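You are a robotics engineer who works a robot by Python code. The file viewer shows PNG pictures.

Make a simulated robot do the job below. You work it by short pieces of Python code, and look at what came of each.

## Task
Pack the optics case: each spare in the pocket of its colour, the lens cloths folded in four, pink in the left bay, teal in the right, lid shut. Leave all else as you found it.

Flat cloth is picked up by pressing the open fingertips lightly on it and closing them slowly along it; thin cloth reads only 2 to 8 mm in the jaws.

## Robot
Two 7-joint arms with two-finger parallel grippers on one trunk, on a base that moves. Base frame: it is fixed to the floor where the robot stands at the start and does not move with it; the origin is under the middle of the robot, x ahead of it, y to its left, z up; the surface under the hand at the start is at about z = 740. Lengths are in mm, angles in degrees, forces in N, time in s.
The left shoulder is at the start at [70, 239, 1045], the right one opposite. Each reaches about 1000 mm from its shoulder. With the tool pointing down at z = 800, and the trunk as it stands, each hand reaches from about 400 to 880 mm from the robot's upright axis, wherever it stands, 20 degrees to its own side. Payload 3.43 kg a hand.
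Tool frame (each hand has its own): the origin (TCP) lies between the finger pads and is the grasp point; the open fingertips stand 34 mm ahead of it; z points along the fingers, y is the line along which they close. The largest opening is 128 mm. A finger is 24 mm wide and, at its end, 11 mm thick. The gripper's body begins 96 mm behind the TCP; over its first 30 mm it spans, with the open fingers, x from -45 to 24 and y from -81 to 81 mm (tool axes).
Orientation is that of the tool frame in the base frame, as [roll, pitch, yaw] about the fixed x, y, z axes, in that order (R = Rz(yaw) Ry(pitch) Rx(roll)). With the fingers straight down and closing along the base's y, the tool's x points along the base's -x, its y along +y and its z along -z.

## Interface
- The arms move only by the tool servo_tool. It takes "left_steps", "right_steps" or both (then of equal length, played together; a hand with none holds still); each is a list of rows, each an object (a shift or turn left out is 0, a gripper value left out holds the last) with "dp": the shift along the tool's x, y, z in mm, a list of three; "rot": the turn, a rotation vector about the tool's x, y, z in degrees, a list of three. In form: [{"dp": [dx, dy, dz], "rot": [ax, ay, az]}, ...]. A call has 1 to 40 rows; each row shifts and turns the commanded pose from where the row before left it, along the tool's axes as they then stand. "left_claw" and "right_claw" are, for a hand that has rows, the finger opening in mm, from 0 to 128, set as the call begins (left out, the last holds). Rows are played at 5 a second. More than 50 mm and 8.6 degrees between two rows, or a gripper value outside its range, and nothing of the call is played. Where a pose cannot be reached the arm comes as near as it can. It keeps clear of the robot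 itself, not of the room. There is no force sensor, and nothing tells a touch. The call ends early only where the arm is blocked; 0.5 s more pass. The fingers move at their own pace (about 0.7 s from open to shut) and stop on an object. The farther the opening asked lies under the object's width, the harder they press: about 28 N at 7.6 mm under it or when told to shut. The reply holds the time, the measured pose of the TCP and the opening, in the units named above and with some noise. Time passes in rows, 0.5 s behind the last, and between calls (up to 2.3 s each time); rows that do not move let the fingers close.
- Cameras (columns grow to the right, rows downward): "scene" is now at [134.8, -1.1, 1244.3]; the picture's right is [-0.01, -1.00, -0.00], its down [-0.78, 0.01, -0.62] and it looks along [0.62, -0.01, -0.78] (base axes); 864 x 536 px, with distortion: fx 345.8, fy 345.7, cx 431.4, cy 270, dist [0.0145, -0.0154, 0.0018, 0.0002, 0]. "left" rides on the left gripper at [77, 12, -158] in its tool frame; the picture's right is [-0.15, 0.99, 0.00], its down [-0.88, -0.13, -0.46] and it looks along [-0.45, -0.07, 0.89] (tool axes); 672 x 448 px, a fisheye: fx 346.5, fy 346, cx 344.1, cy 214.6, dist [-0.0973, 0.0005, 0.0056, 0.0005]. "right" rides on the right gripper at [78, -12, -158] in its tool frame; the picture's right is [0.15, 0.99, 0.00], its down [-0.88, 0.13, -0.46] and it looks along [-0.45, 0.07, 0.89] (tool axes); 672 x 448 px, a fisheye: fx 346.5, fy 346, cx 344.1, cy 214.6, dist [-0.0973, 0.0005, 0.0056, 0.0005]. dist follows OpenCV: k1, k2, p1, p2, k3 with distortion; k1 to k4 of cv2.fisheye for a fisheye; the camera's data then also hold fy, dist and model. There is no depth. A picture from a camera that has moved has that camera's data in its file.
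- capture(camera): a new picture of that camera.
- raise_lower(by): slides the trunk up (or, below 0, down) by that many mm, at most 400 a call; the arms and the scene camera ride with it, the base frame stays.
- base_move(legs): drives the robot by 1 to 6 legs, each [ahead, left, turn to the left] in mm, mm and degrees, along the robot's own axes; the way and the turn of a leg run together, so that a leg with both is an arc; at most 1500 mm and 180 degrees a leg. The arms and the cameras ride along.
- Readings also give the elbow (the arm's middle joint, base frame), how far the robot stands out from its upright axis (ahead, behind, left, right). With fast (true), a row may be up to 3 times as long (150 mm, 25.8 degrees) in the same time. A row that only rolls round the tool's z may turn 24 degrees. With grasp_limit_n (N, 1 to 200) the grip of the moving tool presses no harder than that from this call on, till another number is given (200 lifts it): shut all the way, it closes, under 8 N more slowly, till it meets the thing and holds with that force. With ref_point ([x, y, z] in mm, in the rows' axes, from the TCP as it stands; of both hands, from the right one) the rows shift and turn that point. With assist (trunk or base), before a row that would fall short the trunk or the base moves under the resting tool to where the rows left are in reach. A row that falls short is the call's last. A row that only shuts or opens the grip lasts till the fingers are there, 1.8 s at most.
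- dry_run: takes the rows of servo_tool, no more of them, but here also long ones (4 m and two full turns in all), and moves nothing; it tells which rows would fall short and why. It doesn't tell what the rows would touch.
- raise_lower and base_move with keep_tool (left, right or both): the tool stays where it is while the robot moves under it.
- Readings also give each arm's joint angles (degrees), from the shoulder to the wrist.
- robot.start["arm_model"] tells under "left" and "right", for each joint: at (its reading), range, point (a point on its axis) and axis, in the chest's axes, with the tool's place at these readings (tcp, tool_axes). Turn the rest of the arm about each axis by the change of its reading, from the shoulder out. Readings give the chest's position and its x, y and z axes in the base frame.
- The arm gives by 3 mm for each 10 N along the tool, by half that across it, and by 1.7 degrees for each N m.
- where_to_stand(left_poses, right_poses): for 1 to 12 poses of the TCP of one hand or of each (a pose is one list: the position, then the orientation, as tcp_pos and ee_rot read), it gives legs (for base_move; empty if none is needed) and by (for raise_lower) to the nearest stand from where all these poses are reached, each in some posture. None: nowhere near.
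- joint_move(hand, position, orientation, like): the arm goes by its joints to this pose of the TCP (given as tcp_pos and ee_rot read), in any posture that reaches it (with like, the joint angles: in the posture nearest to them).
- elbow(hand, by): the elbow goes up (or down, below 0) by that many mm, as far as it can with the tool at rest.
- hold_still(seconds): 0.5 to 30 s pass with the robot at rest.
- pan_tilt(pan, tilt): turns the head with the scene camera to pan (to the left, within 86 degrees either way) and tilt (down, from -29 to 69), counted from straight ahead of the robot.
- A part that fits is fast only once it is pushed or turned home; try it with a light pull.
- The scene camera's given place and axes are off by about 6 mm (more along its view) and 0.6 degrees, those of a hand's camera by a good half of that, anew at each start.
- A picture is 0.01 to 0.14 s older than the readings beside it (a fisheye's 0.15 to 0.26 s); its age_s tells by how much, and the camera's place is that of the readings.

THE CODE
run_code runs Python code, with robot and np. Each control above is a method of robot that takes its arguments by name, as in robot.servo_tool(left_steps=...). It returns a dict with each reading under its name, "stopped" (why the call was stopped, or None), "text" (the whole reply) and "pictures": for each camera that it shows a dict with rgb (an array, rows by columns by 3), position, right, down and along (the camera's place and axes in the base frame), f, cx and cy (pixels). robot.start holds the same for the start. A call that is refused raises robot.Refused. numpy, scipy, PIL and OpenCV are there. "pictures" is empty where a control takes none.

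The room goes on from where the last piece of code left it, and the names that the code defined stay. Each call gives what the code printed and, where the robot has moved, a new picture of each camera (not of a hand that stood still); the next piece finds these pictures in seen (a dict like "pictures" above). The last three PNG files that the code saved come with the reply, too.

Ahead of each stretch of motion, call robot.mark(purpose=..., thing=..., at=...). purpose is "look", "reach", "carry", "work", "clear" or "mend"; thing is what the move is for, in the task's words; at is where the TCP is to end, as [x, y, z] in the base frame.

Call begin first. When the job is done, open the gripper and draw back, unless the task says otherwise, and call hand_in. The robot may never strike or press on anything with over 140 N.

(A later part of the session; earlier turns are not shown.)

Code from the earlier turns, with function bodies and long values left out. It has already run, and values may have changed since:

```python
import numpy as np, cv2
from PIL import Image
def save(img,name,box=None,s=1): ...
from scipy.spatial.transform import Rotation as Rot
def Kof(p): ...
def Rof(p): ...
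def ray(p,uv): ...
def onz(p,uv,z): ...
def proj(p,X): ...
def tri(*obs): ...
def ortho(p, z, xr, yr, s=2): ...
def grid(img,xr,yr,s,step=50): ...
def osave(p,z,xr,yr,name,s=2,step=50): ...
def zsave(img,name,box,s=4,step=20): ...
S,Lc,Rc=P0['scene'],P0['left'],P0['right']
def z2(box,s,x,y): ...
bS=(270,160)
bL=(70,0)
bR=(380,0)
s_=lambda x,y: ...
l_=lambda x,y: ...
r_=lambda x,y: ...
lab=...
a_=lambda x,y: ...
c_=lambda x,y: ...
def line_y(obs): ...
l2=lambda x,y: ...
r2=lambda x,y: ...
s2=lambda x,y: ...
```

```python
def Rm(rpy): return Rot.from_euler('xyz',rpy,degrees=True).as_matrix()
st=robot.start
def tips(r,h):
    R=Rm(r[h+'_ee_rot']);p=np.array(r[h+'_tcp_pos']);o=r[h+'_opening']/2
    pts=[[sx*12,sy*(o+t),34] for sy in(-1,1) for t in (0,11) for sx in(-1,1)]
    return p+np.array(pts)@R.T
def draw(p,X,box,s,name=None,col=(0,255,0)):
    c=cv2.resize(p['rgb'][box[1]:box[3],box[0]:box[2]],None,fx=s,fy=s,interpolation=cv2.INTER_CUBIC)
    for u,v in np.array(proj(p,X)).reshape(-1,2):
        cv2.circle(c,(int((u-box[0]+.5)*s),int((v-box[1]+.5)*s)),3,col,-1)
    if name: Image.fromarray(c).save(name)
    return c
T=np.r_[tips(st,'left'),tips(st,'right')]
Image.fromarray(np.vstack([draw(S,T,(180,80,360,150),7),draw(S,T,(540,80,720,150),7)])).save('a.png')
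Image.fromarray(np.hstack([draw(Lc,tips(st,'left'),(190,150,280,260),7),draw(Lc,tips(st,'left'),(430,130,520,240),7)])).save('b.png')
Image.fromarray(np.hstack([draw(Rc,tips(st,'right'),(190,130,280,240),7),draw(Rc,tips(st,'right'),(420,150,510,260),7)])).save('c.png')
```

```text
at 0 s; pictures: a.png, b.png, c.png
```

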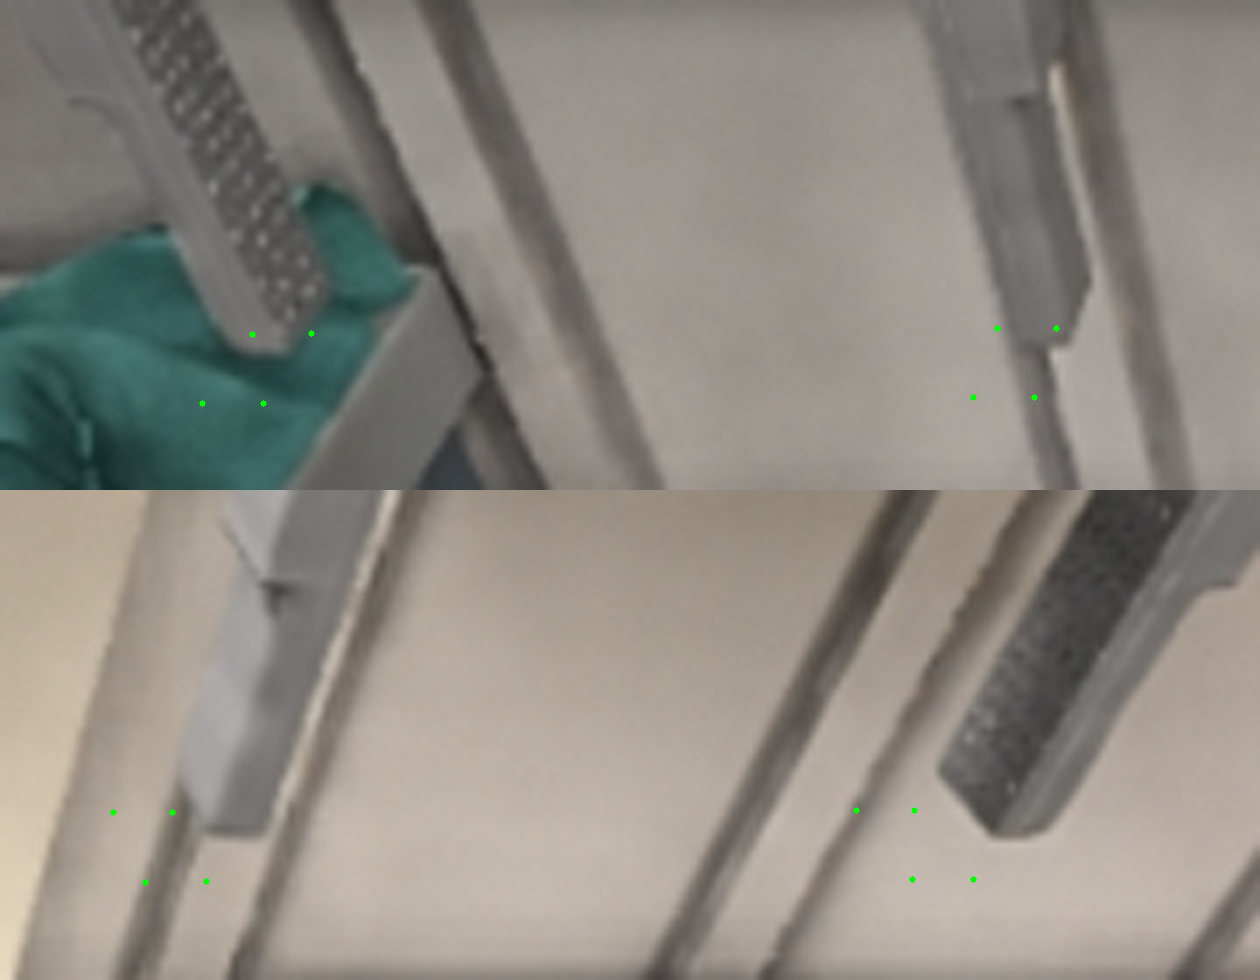

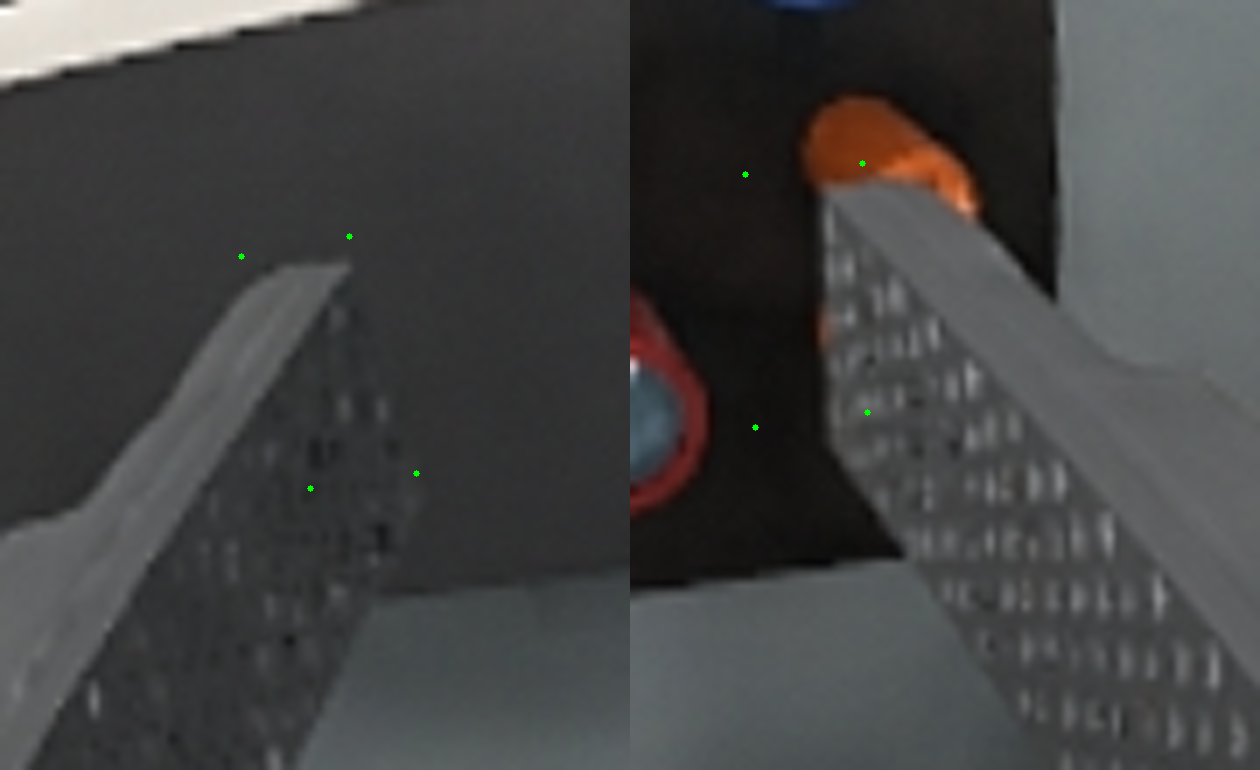

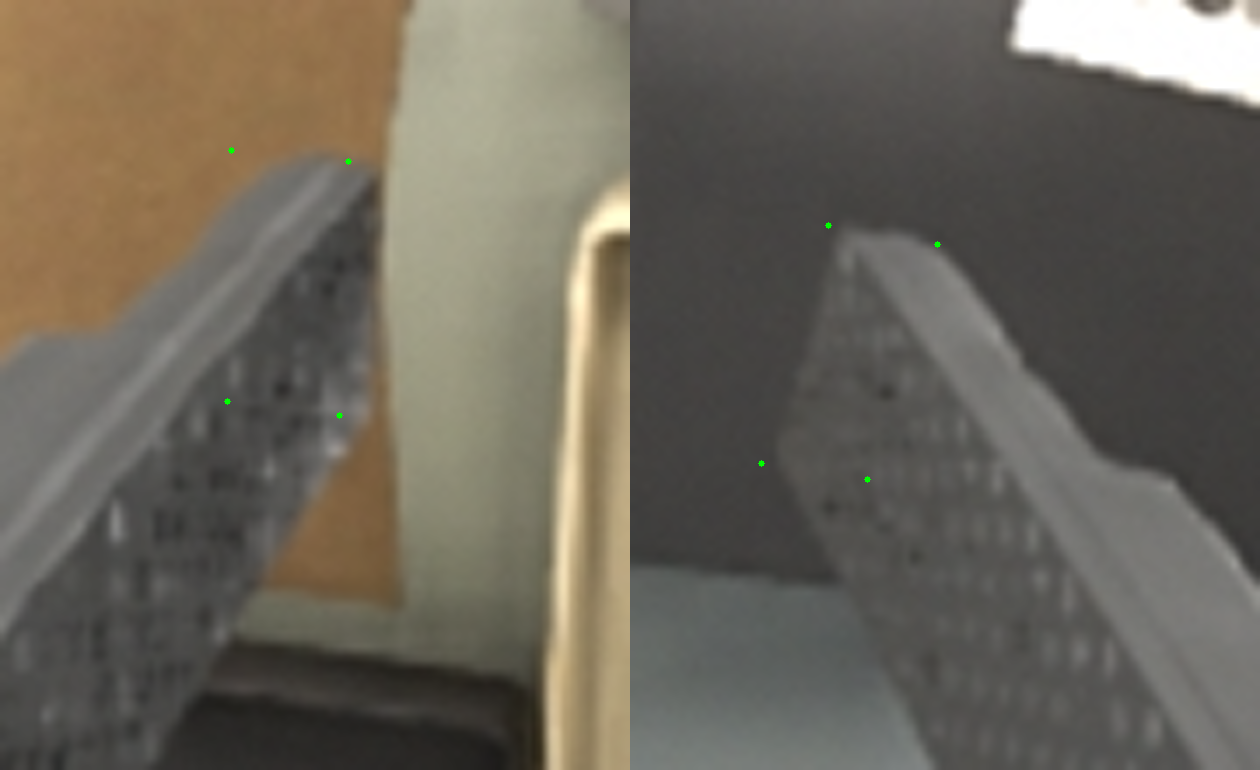

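```python
from scipy.optimize import least_squares
CAL={c:np.zeros(6) for c in('scene','left','right')}
def cor(p,c,cal=None):
    d=(cal or CAL)[c]; R=Rof(p); q=dict(p)
    q['position']=np.array(p['position'])+R@d[:3]; R2=R@Rot.from_rotvec(np.radians(d[3:])).as_matrix()
    q['right'],q['down'],q['along']=R2.T; return q
OBS=[]  # (cam,pic,uv,name or XYZ,sigma)
def tool_pt(r,h,v): return np.array(r[h+'_tcp_pos'])+Rm(r[h+'_ee_rot'])@np.array(v,float)
zz=lambda b,x,y:z2(b,7,x,y)
for uv,v in [(zz((190,150),352,262),[12,-64,34]),(zz((190,150),420,500),[-12,-64,34]),(zz((430,130),826-630,187),[12,64,34]),(zz((430,130),832-630,447),[-12,64,34])]:
    OBS.append(('left',Lc,uv,tool_pt(st,'left',v),1.0))
for uv,v in [(zz((190,130),380,168),[12,-64,34]),(zz((190,130),370,420),[-12,-64,34]),(zz((420,150),842-630,227),[12,64,34]),(zz((420,150),777-630,455),[-12,64,34])]:
    OBS.append(('right',Rc,uv,tool_pt(st,'right',v),1.0))
for uv,h,v in [(zz((180,80),288,355),'left',[12,64,34]),(zz((180,80),333,292),'left',[-12,64,34]),(zz((180,80),1020,348),'left',[12,-64,34]),
               (zz((540,80),265,837-490),'right',[12,64,34]),(zz((540,80),995,838-490),'right',[12,-64,34]),(zz((540,80),937,772-490),'right',[-12,-64,34])]:
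    OBS.append(('scene',S,uv,tool_pt(st,h,v),1.0))
for i,(a,b,c) in enumerate(lab):
    OBS+= [('scene',S,s_(*a),f'lab{i}',.5),('left',Lc,l_(*b),f'lab{i}',.5),('right',Rc,r_(*c),f'lab{i}',.5)]
OBS+=[('scene',S,a_(1294,519),'mat0',.5),('left',Lc,c_(211,882),'mat0',.5),('right',Rc,r_(754,1005),'mat0',.7),
 ('scene',S,a_(1146,1043),'mat1',.5),('left',Lc,c_(90,10),'mat1',.5),('scene',S,a_(736,1047),'mat2',.5),('right',Rc,r_(1087,514),'mat2',.7),
 ('scene',S,a_(135,398),'trTL',.7),('left',Lc,l2(1047,128),'trTL',.7),('scene',S,a_(845,387),'trTR',.7),('right',Rc,r2(808,280),'trTR',.7),
 ('scene',S,a_(452,350),'div',.7),('left',Lc,l2(878,200),'div',.7),('scene',S,a_(352,555),'legL',1),('left',Lc,l2(903,60),'legL',1),
 ('scene',S,a_(935,548),'legR',1),('right',Rc,r2(714,194),'legR',1),
 ('scene',S,a_(990,683),'blue',.5),('left',Lc,c_(477,458),'blue',.5),('right',Rc,r_(1002,787),'blue',.7),
 ('scene',S,a_(1143,536),'red',.5),('left',Lc,c_(367,762),'red',.5),('right',Rc,r_(895,957),'red',.7)]
SAMEZ=[['mat0','mat1','mat2','legL','legR'],['lab0','lab1','lab2','lab3']]
def BA(verbose=True):
    names=sorted({o[3] for o in OBS if isinstance(o[3],str)})
    X0=[tri(*[(cor(o[1],o[0]),o[2]) for o in OBS if isinstance(o[3],str) and o[3]==n])[0] for n in names]
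    cams=['scene','left','right']
    sig={'scene':[5,5,10,.5,.5,.5],'left':[3,3,7,.35,.35,.35],'right':[3,3,7,.35,.35,.35]}
    def f(x):
        cal={c:x[6*i:6*i+6] for i,c in enumerate(cams)};X=dict(zip(names,x[18:].reshape(-1,3)));r=[];cache={}
        for c,p,uv,n,s in OBS:
            if id(p) not in cache: cache[id(p)]=cor(p,c,cal)
            r+=list((proj(cache[id(p)],X[n] if isinstance(n,str) else n)-uv)/s)
        for c in cams: r+=list(cal[c]/sig[c])
        for g in SAMEZ:
            z=np.array([X[n][2] for n in g]); r+=list((z-z.mean())/1.)
        return np.array(r)
    sol=least_squares(f,np.r_[np.concatenate([CAL[c] for c in cams]),np.ravel(X0)],loss='soft_l1')
    for i,c in enumerate(cams): CAL[c]=sol.x[6*i:6*i+6]
    X=dict(zip(names,sol.x[18:].reshape(-1,3)))
    if verbose:
        for c in cams: print(c,np.array2string(CAL[c],precision=2))
        r=f(sol.x)[:2*len(OBS)].reshape(-1,2); print('rms',np.sqrt((r**2).mean()))
        for o,e in zip(OBS,r):
            if np.hypot(*e)>2.5: print('  big',o[0],o[3],e*o[4])
        for n in names: print(n,X[n])
    return X
PT=BA()
Sx,Lx,Rx=cor(S,'scene'),cor(Lc,'left'),cor(Rc,'right')
print('shelf top edge',line_y([(Sx,s2(1100,37)),(Sx,s2(700,39)),(Lx,l2(900,600)),(Lx,l2(1080,497)),(Rx,r2(600,616)),(Rx,r2(900,520))]))
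print('shelf low edge',line_y([(Sx,s2(1100,86)),(Sx,s2(700,91)),(Lx,l2(850,527)),(Lx,l2(1080,415)),(Rx,r2(600,540)),(Rx,r2(900,480))]))
print('bench back',line_y([(Sx,a_(1200,372)),(Lx,l2(100,505)),(Rx,r2(520,412))]))
```

```text
scene [-7.81  0.48  5.9  -0.64 -0.05 -0.16]
left [-1.53 -2.58 10.1  -0.01 -0.56  0.04]
right [-2.29 -0.41 -2.26 -0.15  0.03  0.19]
rms 0.4430829135731688
blue [566.7 334.  779.4]
div [689.5 579.  872. ]
lab0 [567.9 124.8 808.6]
lab1 [567.4 -76.3 807.9]
lab2 [520.9 -75.6 808.1]
lab3 [522.1 124.9 808. ]
legL [699.7 733.4 740.5]
legR [702.2 423.  740.4]
mat0 [723.6 236.3 740.3]
mat1 [406.  237.1 740.4]
mat2 [406.  400.8 740.4]
red [665.7 290.2 779.5]
trTL [686.1 744.5 852.7]
trTR [690.2 411.5 850. ]
shelf top edge (array([ 583.1, 1117.6]), array([-0.1,  0.2, -0.3, -0.6,  0.8,  0. ]))
shelf low edge (array([ 585.9, 1101.2]), array([ 0.4, -0.3, -0.6, -0.7, -0.5,  1.8]))
bench back (array([864.7, 735.4]), array([ 0. , -0.7,  0.7]))
at 0 s; pictures: none, as the robot has not moved
```

```python
robot.mark(purpose="look",thing="shelf over the optics case",at=[555,202,1040])
r=robot.pan_tilt(pan=10,tilt=15)
print(r['text'])
S1=robot.capture(camera='scene')['pictures']['scene']
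save(S1['rgb'],'a.png',None,2)
```

```text
time: 1.4
left_tcp_pos: [555.7, 201.4, 1040.3]
left_ee_rot: [180.0, -0.1, 180.0]
left_opening: 128.2
left_joint angles: [101.3, 37.2, -68.4, 102.3, 106.2, -115.2, 70.5]
left_elbow: [421.5, 474.8, 1127.8]
right_tcp_pos: [550.6, -243.8, 1041.9]
right_ee_rot: [179.9, -0.1, 180.0]
right_opening: 128.2
right_joint angles: [102.3, 42.5, -69.6, 103.3, -73.3, 115.2, -113.8]
right_elbow: [397.9, -506.2, 1127.7]
trunk travel left (down, up): [-525.0, 415.0]
robot x, y, heading: [-2.7, -1.3, -0.3]
stands out: [607.0, 299.0, 556.0, 588.0]
chest position: [5.4, -0.3, 1045.9]
chest axes: [[1.0, 0.0, -0.0043], [0.0, 1.0, 0.0002], [0.0043, -0.0002, 1.0]]
head pan, tilt: [9.9, 15.1]
at 1 s; pictures: scene, a.png
```

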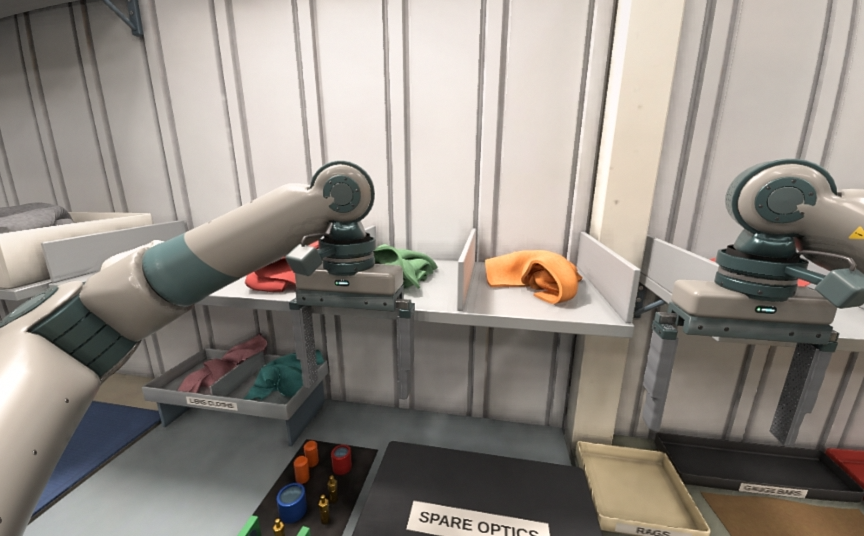

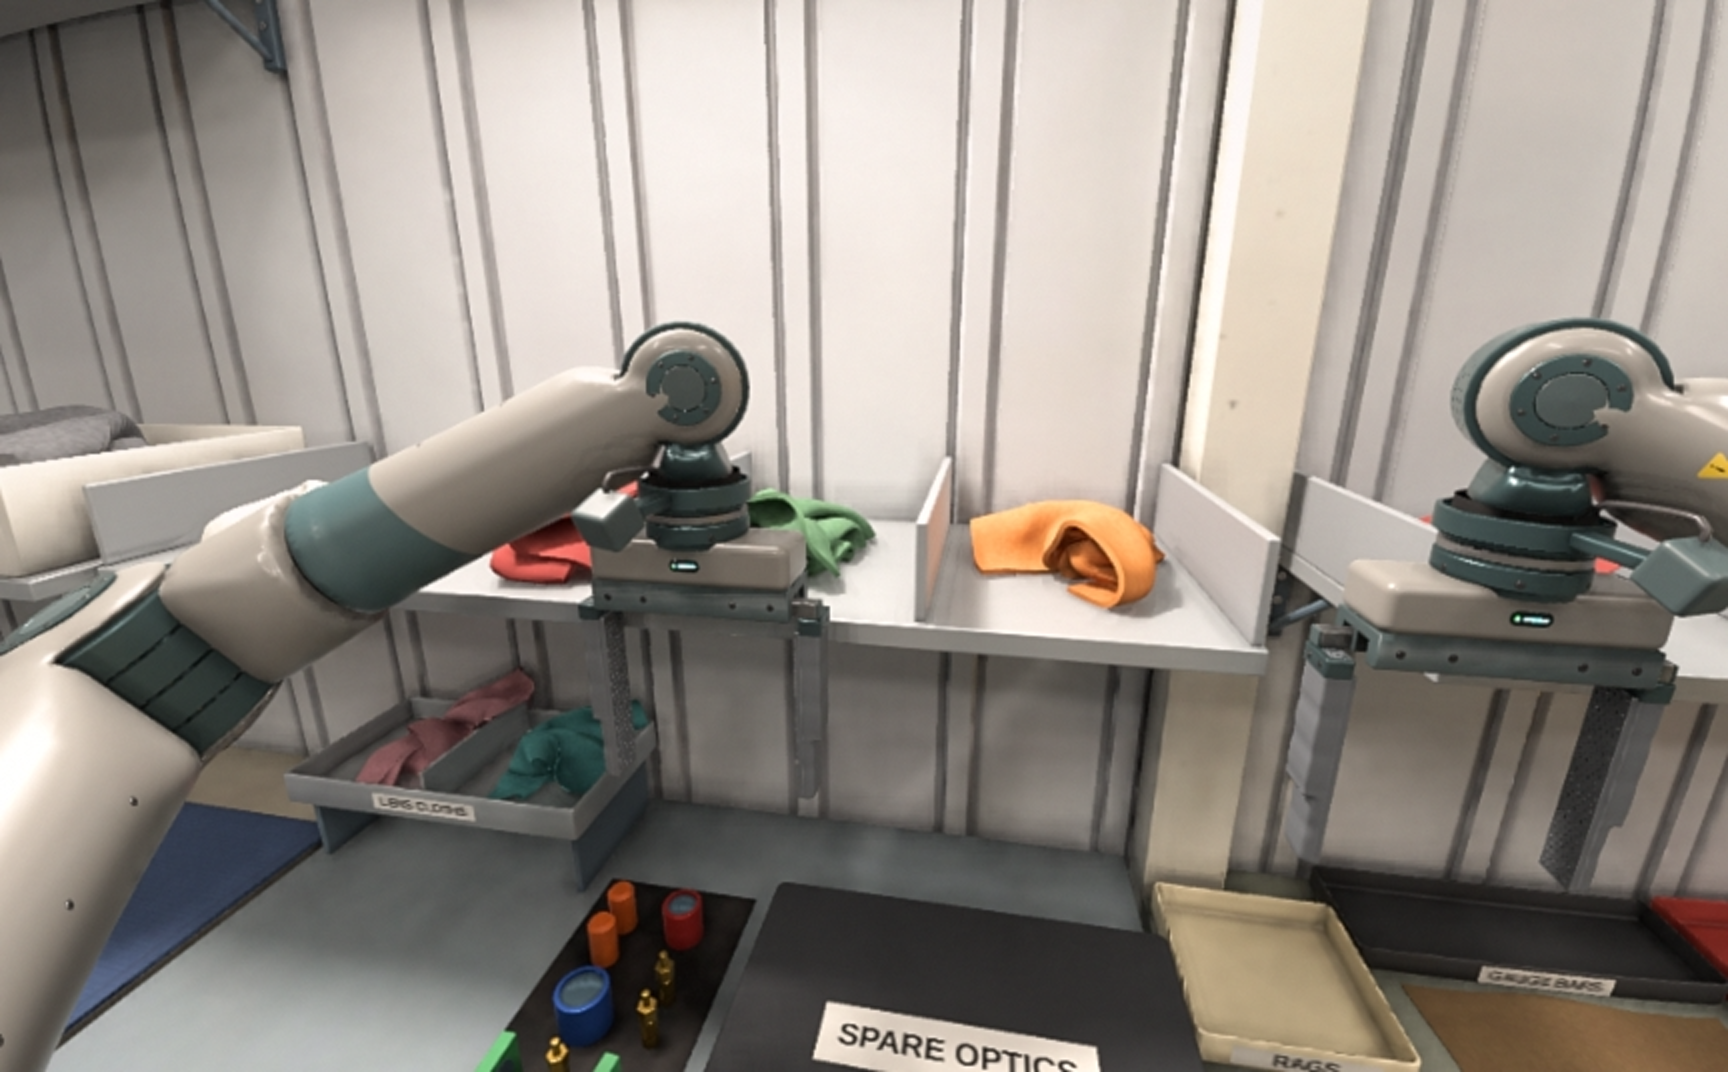

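```python
S1x=cor(S1,'scene')
def onx(p,uv,x):
    d=ray(p,uv); o=np.array(p['position']); t=(x-o[0])/d[:,0]; r=o+d*t[:,None]; return r[0] if len(r)==1 else r
def ony(p,uv,y):
    d=ray(p,uv); o=np.array(p['position']); t=(y-o[1])/d[:,1]; r=o+d*t[:,None]; return r[0] if len(r)==1 else r
h=lambda x,y:(x/2-.5,y/2-.5)
print('bench back',onz(S1x,h(900,831),740),onz(Sx,a_(1200,372),740))
print('shelf back',onx(S1x,h(900,520),865), 'front',onz(S1x,h(1000,631),1117.6),onz(S1x,h(1265,650),1117.6))
print('wrist top',onx(S1x,h(686,322),556),onx(S1x,h(748,385),556),onx(S1x,h(623,385),556))
print('body',onx(S1x,h(597,590),531),onx(S1x,h(795,597),531),onx(S1x,h(795,620),531),onx(S1x,h(795,545),531))
print('cam',onx(S1x,h(573,515),478),onx(S1x,h(645,520),478),onx(S1x,h(615,550),478),onx(S1x,h(600,490),478))
print('finger',[onx(S1x,h(*q),544) for q in [(795,640),(822,640),(798,742),(818,742),(800,797),(812,797)]])
print('lid corners')
for a,b,c in [((247,108),(1162,882),(803,997)),((955,106),(285,993),(85,910)),((1062,590),(90,335),(255,86)),((116,592),(1028,-5),(982,415))]:
    print(tri((Sx,s_(*a)),(Lx,l_(*b)),(Rx,r_(*c))))
print('bar',line_y([(Sx,s_(590,671)),(Lx,l_(470,74)),(Rx,r_(700,188))]))
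print('legs',tri((Sx,s_(466,640)),(Lx,l_(595,85)),(Rx,r_(783,272))),tri((Sx,s_(714,640)),(Lx,l_(353,172)),(Rx,r_(598,185))))
print('front face: leg root',onx(Sx,s_(467,608),406),onx(Sx,s_(709,606),406),'seam',onx(Sx,s_(300,637),406),onx(Sx,s_(900,634),406),'bottom',onz(Sx,s_(300,678),740),onz(Sx,s_(900,675),740))
print('bench front',onz(Sx,s_(300,755),740),onz(Sx,s_(900,752),740))
print('floor nozzle',tri((Sx,(277,527.5)),(Rx,r_(614,117))), onz(Sx,(279,527.5),0))
print('base front',onz(Sx,(430,472),200),onz(Sx,(430,472),300))
osave(Lx,808,(360,720),(-180,230),'a.png',3)
```

```text
bench back [855.  103.6 740. ] [858.  317.5 740. ]
shelf back [ 865.   110.7 1119.7] front [ 589.4   10.  1117.6] [ 589.5 -151.2 1117.6]
wrist top [ 556.   200.9 1312. ] [ 556.   164.9 1276.5] [ 556.   244.2 1275.6]
body [ 531.   260.7 1151.2] [ 531.   132.6 1154.9] [ 531.   133.  1140.1] [ 531.   131.7 1187.2]
cam [ 478.   236.4 1213.4] [ 478.   196.1 1212.5] [ 478.   214.5 1195.4] [ 478.   219.5 1227.4]
finger [array([ 544. ,  137.1, 1121.1]), array([ 544. ,  119.7, 1122.4]), array([ 544. ,  136.9, 1048.7]), array([ 544. ,  123.4, 1050.2]), array([ 544. ,  136.5, 1007.1]), array([ 544. ,  128.2, 1008.1])]
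lid corners
(array([681.6, 196.8, 807.2]), [0.7, 0.6, 0.8])
(array([ 682.3, -149. ,  805.8]), [0.4, 0.5, 0.8])
(array([ 406.6, -148.7,  805.7]), [0.9, 0.9, 0.1])
(array([406.5, 198.8, 806.1]), [1.4, 1.3, 1.2])
bar (array([379.5, 795.1]), array([-0. , -0.1,  0.1]))
legs (array([396.1,  70.1, 793.1]), [2.1, 3.4, 1.8]) (array([395.4, -20.7, 793.1]), [2.1, 1.6, 1.6])
front face: leg root [406.   71.  795.5] [406.  -19.  795.6] seam [406.  136.8 775.2] [406.  -93.2 774. ] bottom [407.4 143.9 740. ] [406.7 -98.2 740. ]
bench front [374. 139. 740.] [373.2 -94.1 740. ]
floor nozzle (array([170.9, 440.1,  19.9]), [1.1, 1.1]) [172.1 442.3   0. ]
base front [279.6   8.2 200. ] [266.   8. 300.]
at 1 s; pictures: a.png
```

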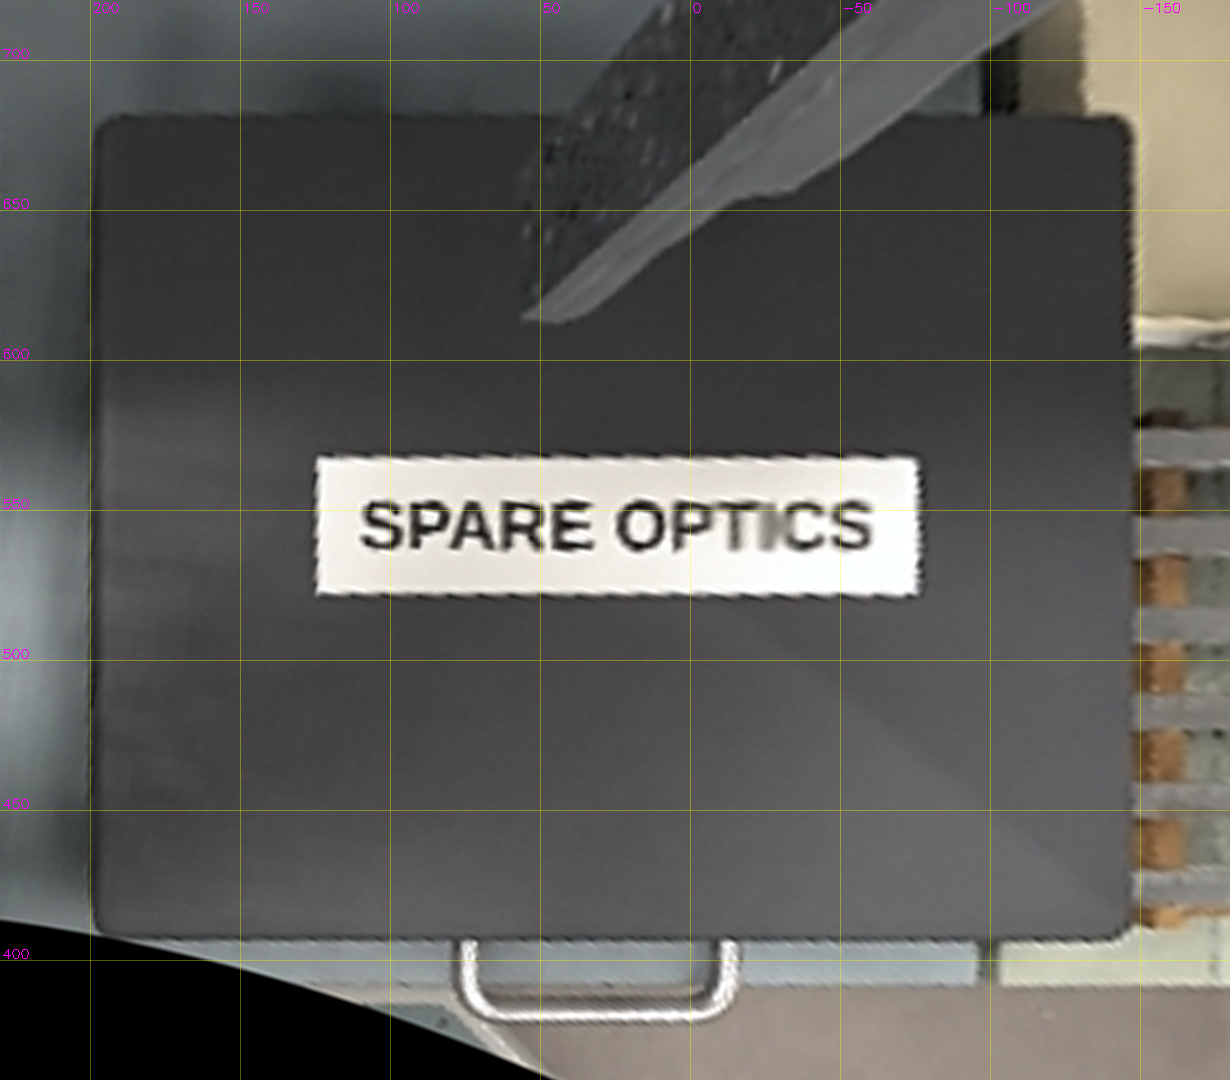

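```python
from scipy.spatial.transform import Slerp
from scipy.ndimage import uniform_filter1d
LAST={'r':r}
def pose(h):
    r=LAST['r']; return np.array(r[h+'_tcp_pos'],float),Rm(r[h+'_ee_rot'])
def rpy(R): return Rot.from_matrix(R).as_euler('xyz',degrees=True)
def Rx_(a): return Rot.from_euler('x',a,degrees=True).as_matrix()
def Ry_(a): return Rot.from_euler('y',a,degrees=True).as_matrix()
def Rz_(a): return Rot.from_euler('z',a,degrees=True).as_matrix()
DOWN=np.diag([-1.,1,-1])
def O(yaw=0,fwd=0,side=0):
    # fingers down, turned by yaw about the vertical, then tips leaned toward +x by fwd and toward +y by side
    return Rx_(side)@Ry_(-fwd)@Rz_(yaw)@DOWN
def ang(A,B): return np.degrees(np.linalg.norm(Rot.from_matrix(A.T@B).as_rotvec()))
def traj(start,wps,v=200,w=38,sm=0.4):
    # wps: (pos,R[,v[,w]]) ; returns poses at 0.2 s, corners rounded
    P=[np.array(start[0],float)];Rs=[start[1]];T=[0.]
    for q in wps:
        p=np.array(q[0],float);R=q[1] if q[1] is not None else Rs[-1]
        vv=q[2] if len(q)>2 and q[2] else v; ww=q[3] if len(q)>3 else w
        T.append(T[-1]+max(np.linalg.norm(p-P[-1])/vv,ang(Rs[-1],R)/ww,1e-3));P.append(p);Rs.append(R)
    T=np.array(T);n=max(1,int(np.ceil((T[-1]+sm)/.2-1e-6)));k=(n*.2-sm)/T[-1];T=T*k
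    t=np.arange(-sm-.2,T[-1]+sm+.21,.01);tc=np.clip(t,0,T[-1])
    X=np.array([np.interp(tc,T,np.array(P)[:,i]) for i in range(3)]).T
    Q=Slerp(T,Rot.from_matrix(np.array(Rs)))(tc).as_quat()
    for i in range(1,len(Q)):
        if Q[i]@Q[i-1]<0: Q[i]*=-1
    m=int(round(sm/.01))|1
    X=uniform_filter1d(X,m,axis=0,mode='nearest');Q=uniform_filter1d(Q,m,axis=0,mode='nearest')
    out=[]
    for i in range(1,n+1):
        j=np.argmin(abs(t-(i*.2-sm/2)));out.append((X[j],Rot.from_quat(Q[j]).as_matrix()))
    out[-1]=(P[-1],Rs[-1]);return out
def rows(start,poses):
    p,R=start;o=[]
    for q,Q in poses:
        o.append({'dp':[float(x) for x in R.T@(q-p)],'rot':[float(x) for x in np.degrees(Rot.from_matrix(R.T@Q).as_rotvec())]});p,R=q,Q
    return o
def show(r):
    for h in('left','right'):
        print(h,r[h+'_tcp_pos'],r[h+'_ee_rot'],'open',r[h+'_opening'],'q',r[h+'_joint angles'],'elb',r[h+'_elbow'])
    print('t',r['time'],'base',r['robot x, y, heading'],'chest',r['chest position'],'stopped',r['stopped'])
def play(L=None,R=None,lc=None,rc=None,quiet=False,**kw):
    a={}
    if L is not None: a['left']=rows(pose('left'),L)
    if R is not None: a['right']=rows(pose('right'),R)
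    n=max(len(x) for x in a.values())
    for x in a.values(): x+= [{'dp':[0,0,0]}]*(n-len(x))
    for i in range(0,n,40):
        k={h+'_steps':x[i:i+40] for h,x in a.items()}
        if lc is not None:k['left_claw']=lc
        if rc is not None:k['right_claw']=rc
        r=robot.servo_tool(**k,**kw);LAST['r']=r
        if r['stopped']: print('STOPPED',r['text']);break
    if not quiet: show(r)
    return r
def dry(h,wps):
    r=robot.dry_run(**{h+'_steps':rows(pose(h),[(np.array(w[0],float),w[1]) for w in wps])});return r
HINGE=np.array([683,25.5,774.5]);BAR=np.array([379.5,25.5,795.])
def lidpt(p,th): return HINGE+Ry_(th)@(np.array(p)-HINGE)
def barpose(th,al,yaw,d=20,back=0):
    R=O(yaw,90+al);return lidpt(BAR,th)-R[:,2]*(d+back),R
TH=[0,10,20,30,40,50,60,70,80,90];AL=[-55,-48,-40,-32,-24,-15,-6,3,10,15]
for yaw in(90,-90):
    w=[((490,-230,1042),O(yaw*.1,3)),((400,-100,950),O(yaw*.6,20)),barpose(0,-55,yaw,back=50)]+[barpose(t,a,yaw) for t,a in zip(TH,AL)]
    d=dry('right',w);print(yaw,d['text'],[k for k in d])
```

```text
90 right hand would fall short: row 3, 4, 5, 6, 7 (row 3: joint 4 at its end (1 is at the shoulder); short by 168.0 mm and 38.0 degrees; another posture of the arm reaches the last pose; with assist the robot looks for a place from which the rows are in reach) ['stopped', 'text', 'right hand would fall short', 'pictures']
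-90 right hand would fall short: row 3, 4, 5, 6, 7, 8, 9, 10 (row 3: joint 4 at its end (1 is at the shoulder); short by 168.0 mm and 38.0 degrees; another posture of the arm reaches the last pose; with assist the robot looks for a place from which the rows are in reach) ['stopped', 'text', 'right hand would fall short', 'pictures']
at 1 s; pictures: scene
```

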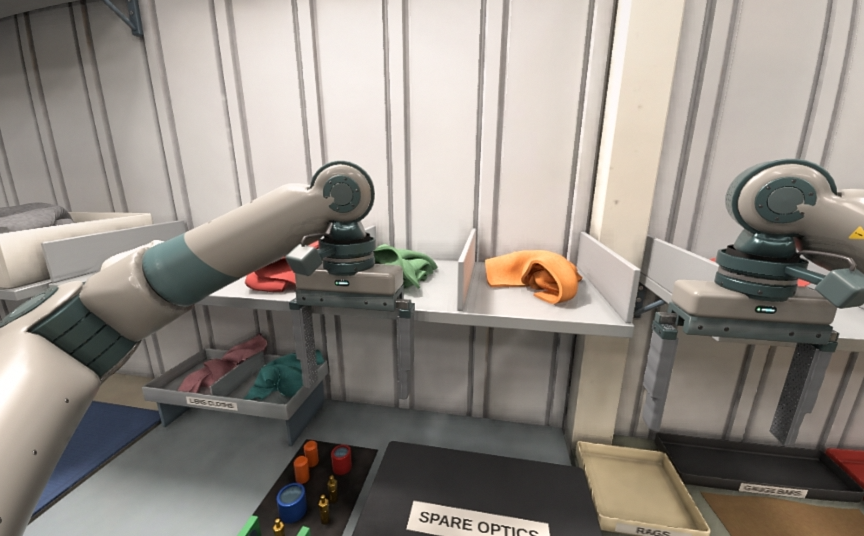

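```python
AM=robot.start['arm_model']
def fk(h,q):
    m=AM[h];R=np.eye(3);t=np.zeros(3);pts=[];axs=[]
    for i in range(7):
        a=np.array(m['axis'][i]);a=a/np.linalg.norm(a);p=np.array(m['point'][i]);pts.append(R@p+t);axs.append(R@a)
        Q=Rot.from_rotvec(a*np.radians(q[i]-m['at'][i])).as_matrix();t=R@(p-Q@p)+t;R=R@Q
    return R@np.array(m['tcp'])+t,R@np.array(m['tool_axes']).T,np.array(pts),np.array(axs)
def chest(r=None):
    r=r or LAST['r'];return np.array(r['chest position'],float),np.array(r['chest axes'],float).T
def fkb(h,q,ch=None):
    c,C=ch or chest();p,R,pts,_=fk(h,q);return c+C@p,C@R,c+pts@C.T
print(fkb('left',r['left_joint angles'])[:2],pose('left'))
for h in('left','right'):
    P=np.array(AM[h]['point']);print(np.linalg.norm(P[3]-P[1]),np.linalg.norm(P[5]-P[3]))
    q=list(AM[h]['at']);q[3]=144;p,R,pts,_=fk(h,q);print('min',np.linalg.norm(pts[5]-pts[1]));q[3]=2;p,R,pts,_=fk(h,q);print('max',np.linalg.norm(pts[5]-pts[1]))
def pl(p,R): return [float(x) for x in p]+[float(x) for x in rpy(R)]
for yaw in(90,-90):
    ps=[pl(*barpose(0,-55,yaw,back=40))]+[pl(*barpose(t,a,yaw)) for t,a in zip(TH,AL)]
    print(robot.where_to_stand(right_poses=ps)['text'])
```

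```text
(array([ 551.3,  201.1, 1044.6]), array([[-1., -0.,  0.],
       [-0.,  1., -0.],
       [-0., -0., -1.]])) (array([ 555.7,  201.4, 1040.3]), array([[-1.,  0., -0.],
       [ 0.,  1.,  0.],
       [ 0.,  0., -1.]]))
429.6150602574356 338.26949315597466
min 310.9530205911589
max 766.0907617203565
429.5478785886388 338.20235067190174
min 310.93449164773466
max 765.9542740642474
legs: []
by: -100.0
legs: []
by: -100.0
at 1 s; pictures: scene
```

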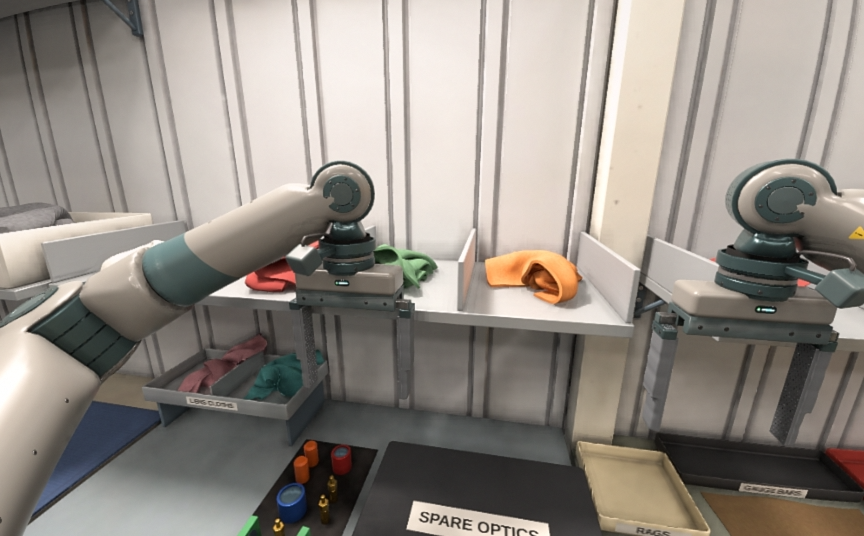

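```python
def ik(h,q0,p,R,ch,it=60,wn=0.15):
    c,C=ch;pt=C.T@(np.array(p)-c);Rt=C.T@R;q=np.array(q0,float);rg=np.array(AM[h]['range']);mid=rg.mean(1);hw=(rg[:,1]-rg[:,0])/2
    for k in range(it):
        x,Rr,pts,ax=fk(h,q);e=np.r_[pt-x,200*Rot.from_matrix(Rt@Rr.T).as_rotvec()]
        J=np.r_[np.cross(ax,x-pts).T,200*ax.T]
        Ji=J.T@np.linalg.inv(J@J.T+25*np.eye(6));u=(q-mid)/hw
        dq=Ji@e+((np.eye(7)-np.linalg.pinv(J)@J)@(-wn*u**5) if k<it*.6 else 0)
        s=np.abs(dq).max()
        if s>.2:dq*=.2/s
        q=np.clip(q+np.degrees(dq),rg[:,0],rg[:,1])
    x,Rr,pts,ax=fk(h,q);return q,np.linalg.norm(pt-x),ang(Rt,Rr),c+pts@C.T
def sim(h,poses,ch=None,q=None,every=3,it=14):
    ch=ch or chest();q=LAST['r'][h+'_joint angles'] if q is None else q;rg=np.array(AM[h]['range']);w=0;mm=np.full(7,999.)
    for i,(p,R) in enumerate(poses):
        q,e,a,pts=ik(h,q,p,R,ch,it=it);w=max(w,e+4*a);mm=np.minimum(mm,np.minimum(q-rg[:,0],rg[:,1]-q))
        if every and (i%every==0 or i==len(poses)-1): print(i,p,q.round(0),'err %.0f %.0f'%(e,a),'elb',pts[3].round(0),'wr',pts[5].round(0))
    return q,w,mm
c0,C0=chest()
for dx,dy in[(-130,0),(-180,0),(-180,80)]:
  for yaw in(90,-90):
    off=np.array([dx,dy,0]);p,R=pose('right')
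    ps=traj((p+off,R),[barpose(0,-55,yaw,back=40)]+[barpose(t,a,yaw) for t,a in zip(TH,AL)])
    q,w,mm=sim('right',ps,(c0+off,C0),every=0 if (dx,dy)!=(-180,0) else 4);print(dx,dy,yaw,'worst',round(w,1),mm.round(0))
```

```text
-130 0 90 worst 7.1 [39. 16.  3. 12.  0. 10. 36.]
-130 0 -90 worst 12.8 [44. 17.  4.  9.  0. 10. 57.]
0 [ 370.1 -238.5 1038. ] [ 112.   44.  -86.  104.  -70.  105. -118.] err 0 0 elb [ 197. -511. 1175.] wr [ 368. -237. 1274.]
4 [ 362.7 -160.9  981. ] [ 118.   35.  -99.  115.  -77.   91. -129.] err 0 0 elb [ 219. -458. 1216.] wr [ 322. -136. 1212.]
8 [354.9 -78.  920.1] [ 116.   23. -104.  123.  -93.   84. -136.] err 0 0 elb [ 260. -378. 1217.] wr [ 267.  -50. 1138.]
12 [347.    4.9 859.3] [ 115.    9. -113.  126. -110.   77. -143.] err 0 0 elb [ 285. -280. 1213.] wr [ 219.   13. 1058.]
16 [382.2  25.5 885.7] [ 119.    5. -118.  125. -121.   77. -141.] err 0 0 elb [ 273. -245. 1244.] wr [ 213.   26. 1050.]
20 [ 467.4   25.5 1010.8] [ 129.    3. -124.  120. -136.   81. -139.] err 0 0 elb [ 237. -237. 1301.] wr [ 244.   26. 1088.]
24 [ 607.3   25.5 1069.6] [ 123.   -1. -136.   99. -161.   81. -134.] err 0 0 elb [ 262. -208. 1260.] wr [ 373.   26. 1042.]
27 [ 684.2   25.5 1072.8] [ 119.   -8. -147.   81. -164.   74. -125.] err 6 1 elb [ 274. -163. 1225.] wr [ 456.   26. 1012.]
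-180 0 90 worst 11.7 [41. 15.  0. 18.  0. 10. 28.]
0 [ 370.1 -238.5 1038. ] [ 112.   44.  -85.  104.  -69.  105. -115.] err 0 0 elb [ 196. -514. 1173.] wr [ 368. -241. 1274.]
4 [ 362.7 -160.9  981. ] [115.  42. -96. 117. -76.  83. -79.] err 0 0 elb [ 200. -501. 1189.] wr [ 322. -187. 1212.]
8 [354.9 -77.9 920.1] [110.  33. -97. 127. -97.  78. -30.] err 0 0 elb [ 249. -443. 1169.] wr [ 267. -106. 1137.]
12 [347.    5.  859.2] [ 106.   15. -104.  128. -115.   84.   19.] err 0 0 elb [ 299. -317. 1154.] wr [ 219.   -3. 1057.]
16 [382.2  25.5 885.8] [ 111.    8. -110.  125. -124.   86.   33.] err 0 0 elb [ 294. -271. 1190.] wr [ 212.   25. 1050.]
20 [ 467.4   25.5 1010.8] [ 121.    8. -116.  121. -139.   88.   33.] err 0 0 elb [ 266. -268. 1254.] wr [ 244.   25. 1087.]
24 [ 607.4   25.5 1069.6] [ 119.    2. -130.   99. -164.   83.   40.] err 2 1 elb [ 276. -233. 1237.] wr [ 373.   25. 1042.]
27 [ 684.2   25.5 1072.8] [ 118.   -7. -146.   81. -164.   75.   54.] err 8 2 elb [ 276. -167. 1223.] wr [ 456.   26. 1012.]
-180 0 -90 worst 16.8 [49. 16.  1. 15.  0. 10. 57.]
-180 80 90 worst 42.2 [42. 22.  0. 10.  0. 10. 25.]
-180 80 -90 worst 42.8 [46. 22.  0. 10.  0. 10. 57.]
at 1 s; pictures: none, as the robot has not moved
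```

```python
robot.mark(purpose="reach",thing="lid handle of the optics case",at=[380,-244,1042])
r=robot.base_move(legs=[[-170,0,0]]);r=robot.pan_tilt(pan=5,tilt=38);LAST['r']=r;show(r)
for yaw in(90,-90):
    w=[barpose(0,-55,yaw,back=45)]+[barpose(t,a,yaw) for t,a in zip(TH,AL)]
    d=dry('right',w);print(yaw,d['text'])
```

```text
left [500.4, 201.9, 1040.6] [180.0, -0.1, 180.0] open 128.2 q [101.3, 37.2, -68.4, 102.3, 106.2, -115.2, 70.5] elb [368.0, 476.4, 1125.4]
right [496.4, -244.0, 1041.8] [179.9, -0.1, 180.0] open 128.2 q [102.3, 42.5, -69.6, 103.3, -73.3, 115.2, -113.8] elb [341.8, -505.1, 1127.7]
t 6.3 base [-55.3, -1.2, -0.1] chest [-51.3, -0.4, 1044.3] stopped None
90 every row is in reach
-90 every row is in reach
at 6 s; pictures: scene, right, left
```

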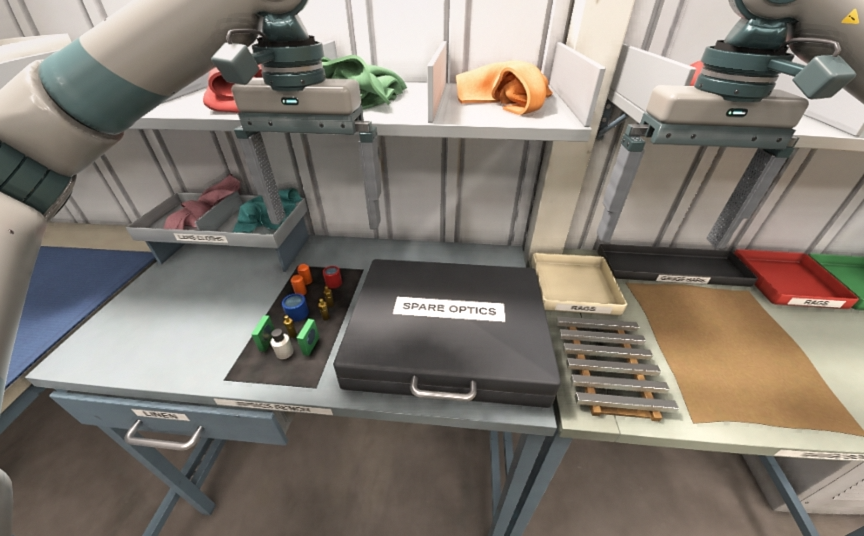

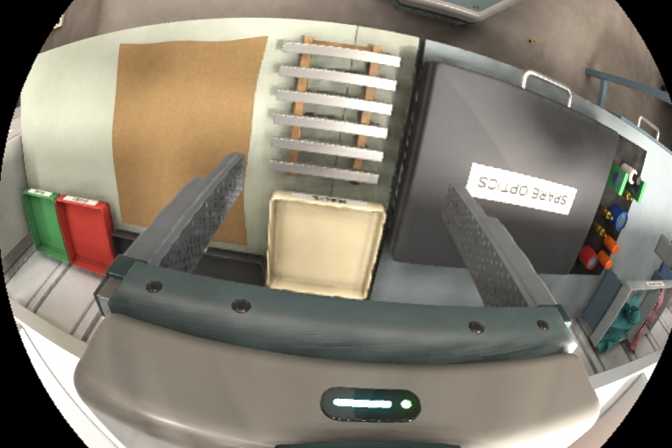

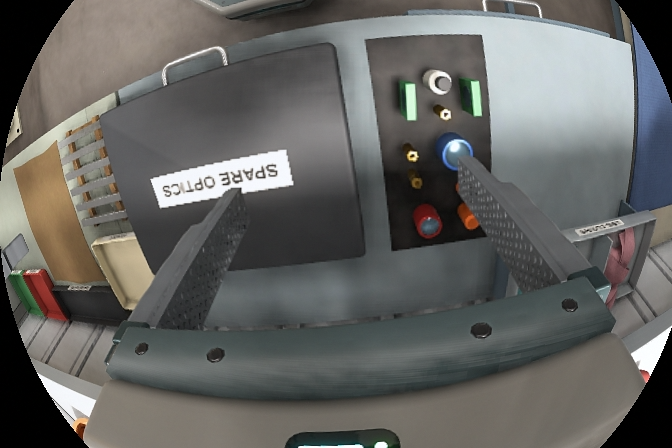

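```python
P1=dict(seen)
pre=barpose(0,-55,90,back=40)
robot.mark(purpose="reach",thing="lid handle of the optics case",at=[float(x) for x in pre[0]])
Rp=traj(pose('right'),[pre],v=200,w=38)
Lp=traj(pose('left'),[((490,325,885),O(0,0))],v=150)
r=play(L=Lp,R=Rp,rc=24,lc=60)
```

```text
left [488.6, 325.7, 886.6] [180.0, -0.4, -180.0] open 60.1 q [98.6, 57.3, -88.6, 112.7, 97.7, -96.2, 55.9] elb [270.2, 581.4, 1084.3]
right [345.1, 25.9, 844.9] [-145.0, 0.2, -90.1] open 24.1 q [106.8, -0.7, -102.9, 141.6, -111.3, 96.7, -126.7] elb [429.4, -202.8, 1161.0]
t 10.6 base [-55.3, -1.2, -0.1] chest [-50.7, 1.8, 1044.3] stopped None
at 11 s; pictures: scene, right, left
```

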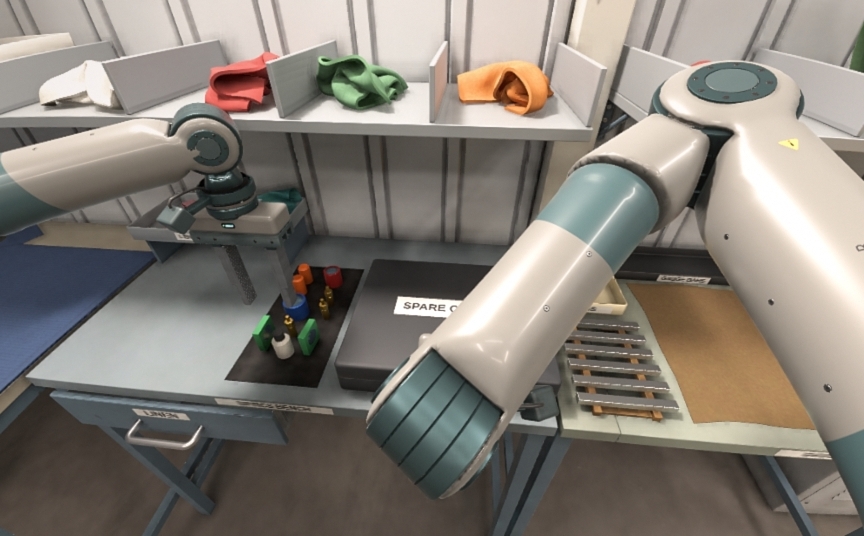

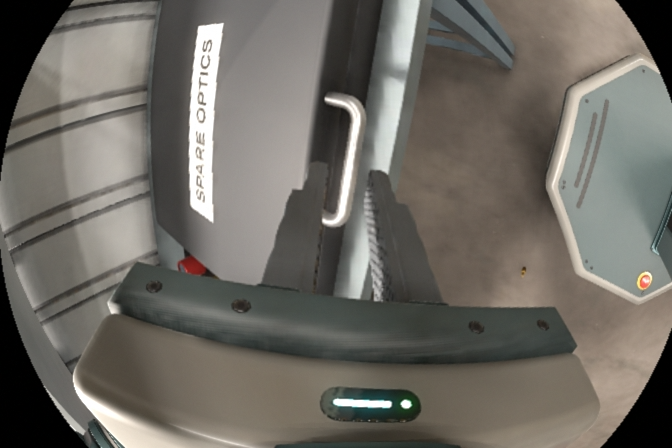

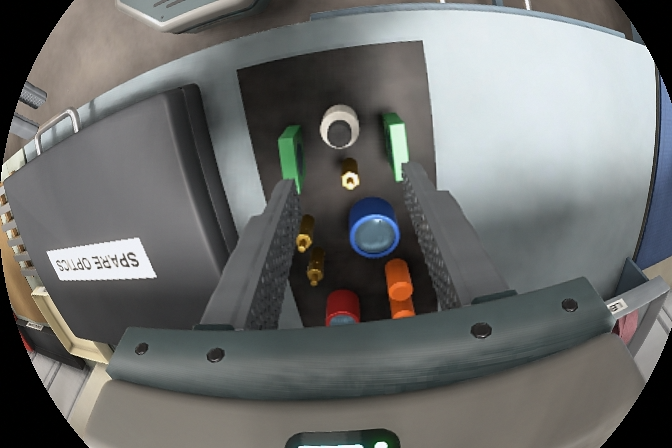

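```python
P2={c:robot.capture(camera=c)['pictures'][c] for c in('scene','left','right')}
hp=[[379.5,y,795] for y in(-8,10,25.5,40,58)]+[[x,y,795] for x in(395,406) for y in(-19.5,70.5)]
labs=[PT[f'lab{i}'] for i in range(4)];mats=[PT[f'mat{i}'] for i in range(3)]
seam=[[406,y,774.5] for y in(-100,0,100)]+[[x,198,774.5] for x in(430,500,600,683)]
draw(cor(P2['right'],'right'),hp+labs+seam,(150,0,450,260),4,'a.png')
draw(cor(P2['left'],'left'),hp+labs+seam+mats+[PT['blue'],PT['red']],(0,20,450,340),3,'b.png')
```

```text
at 11 s; pictures: a.png, b.png
```

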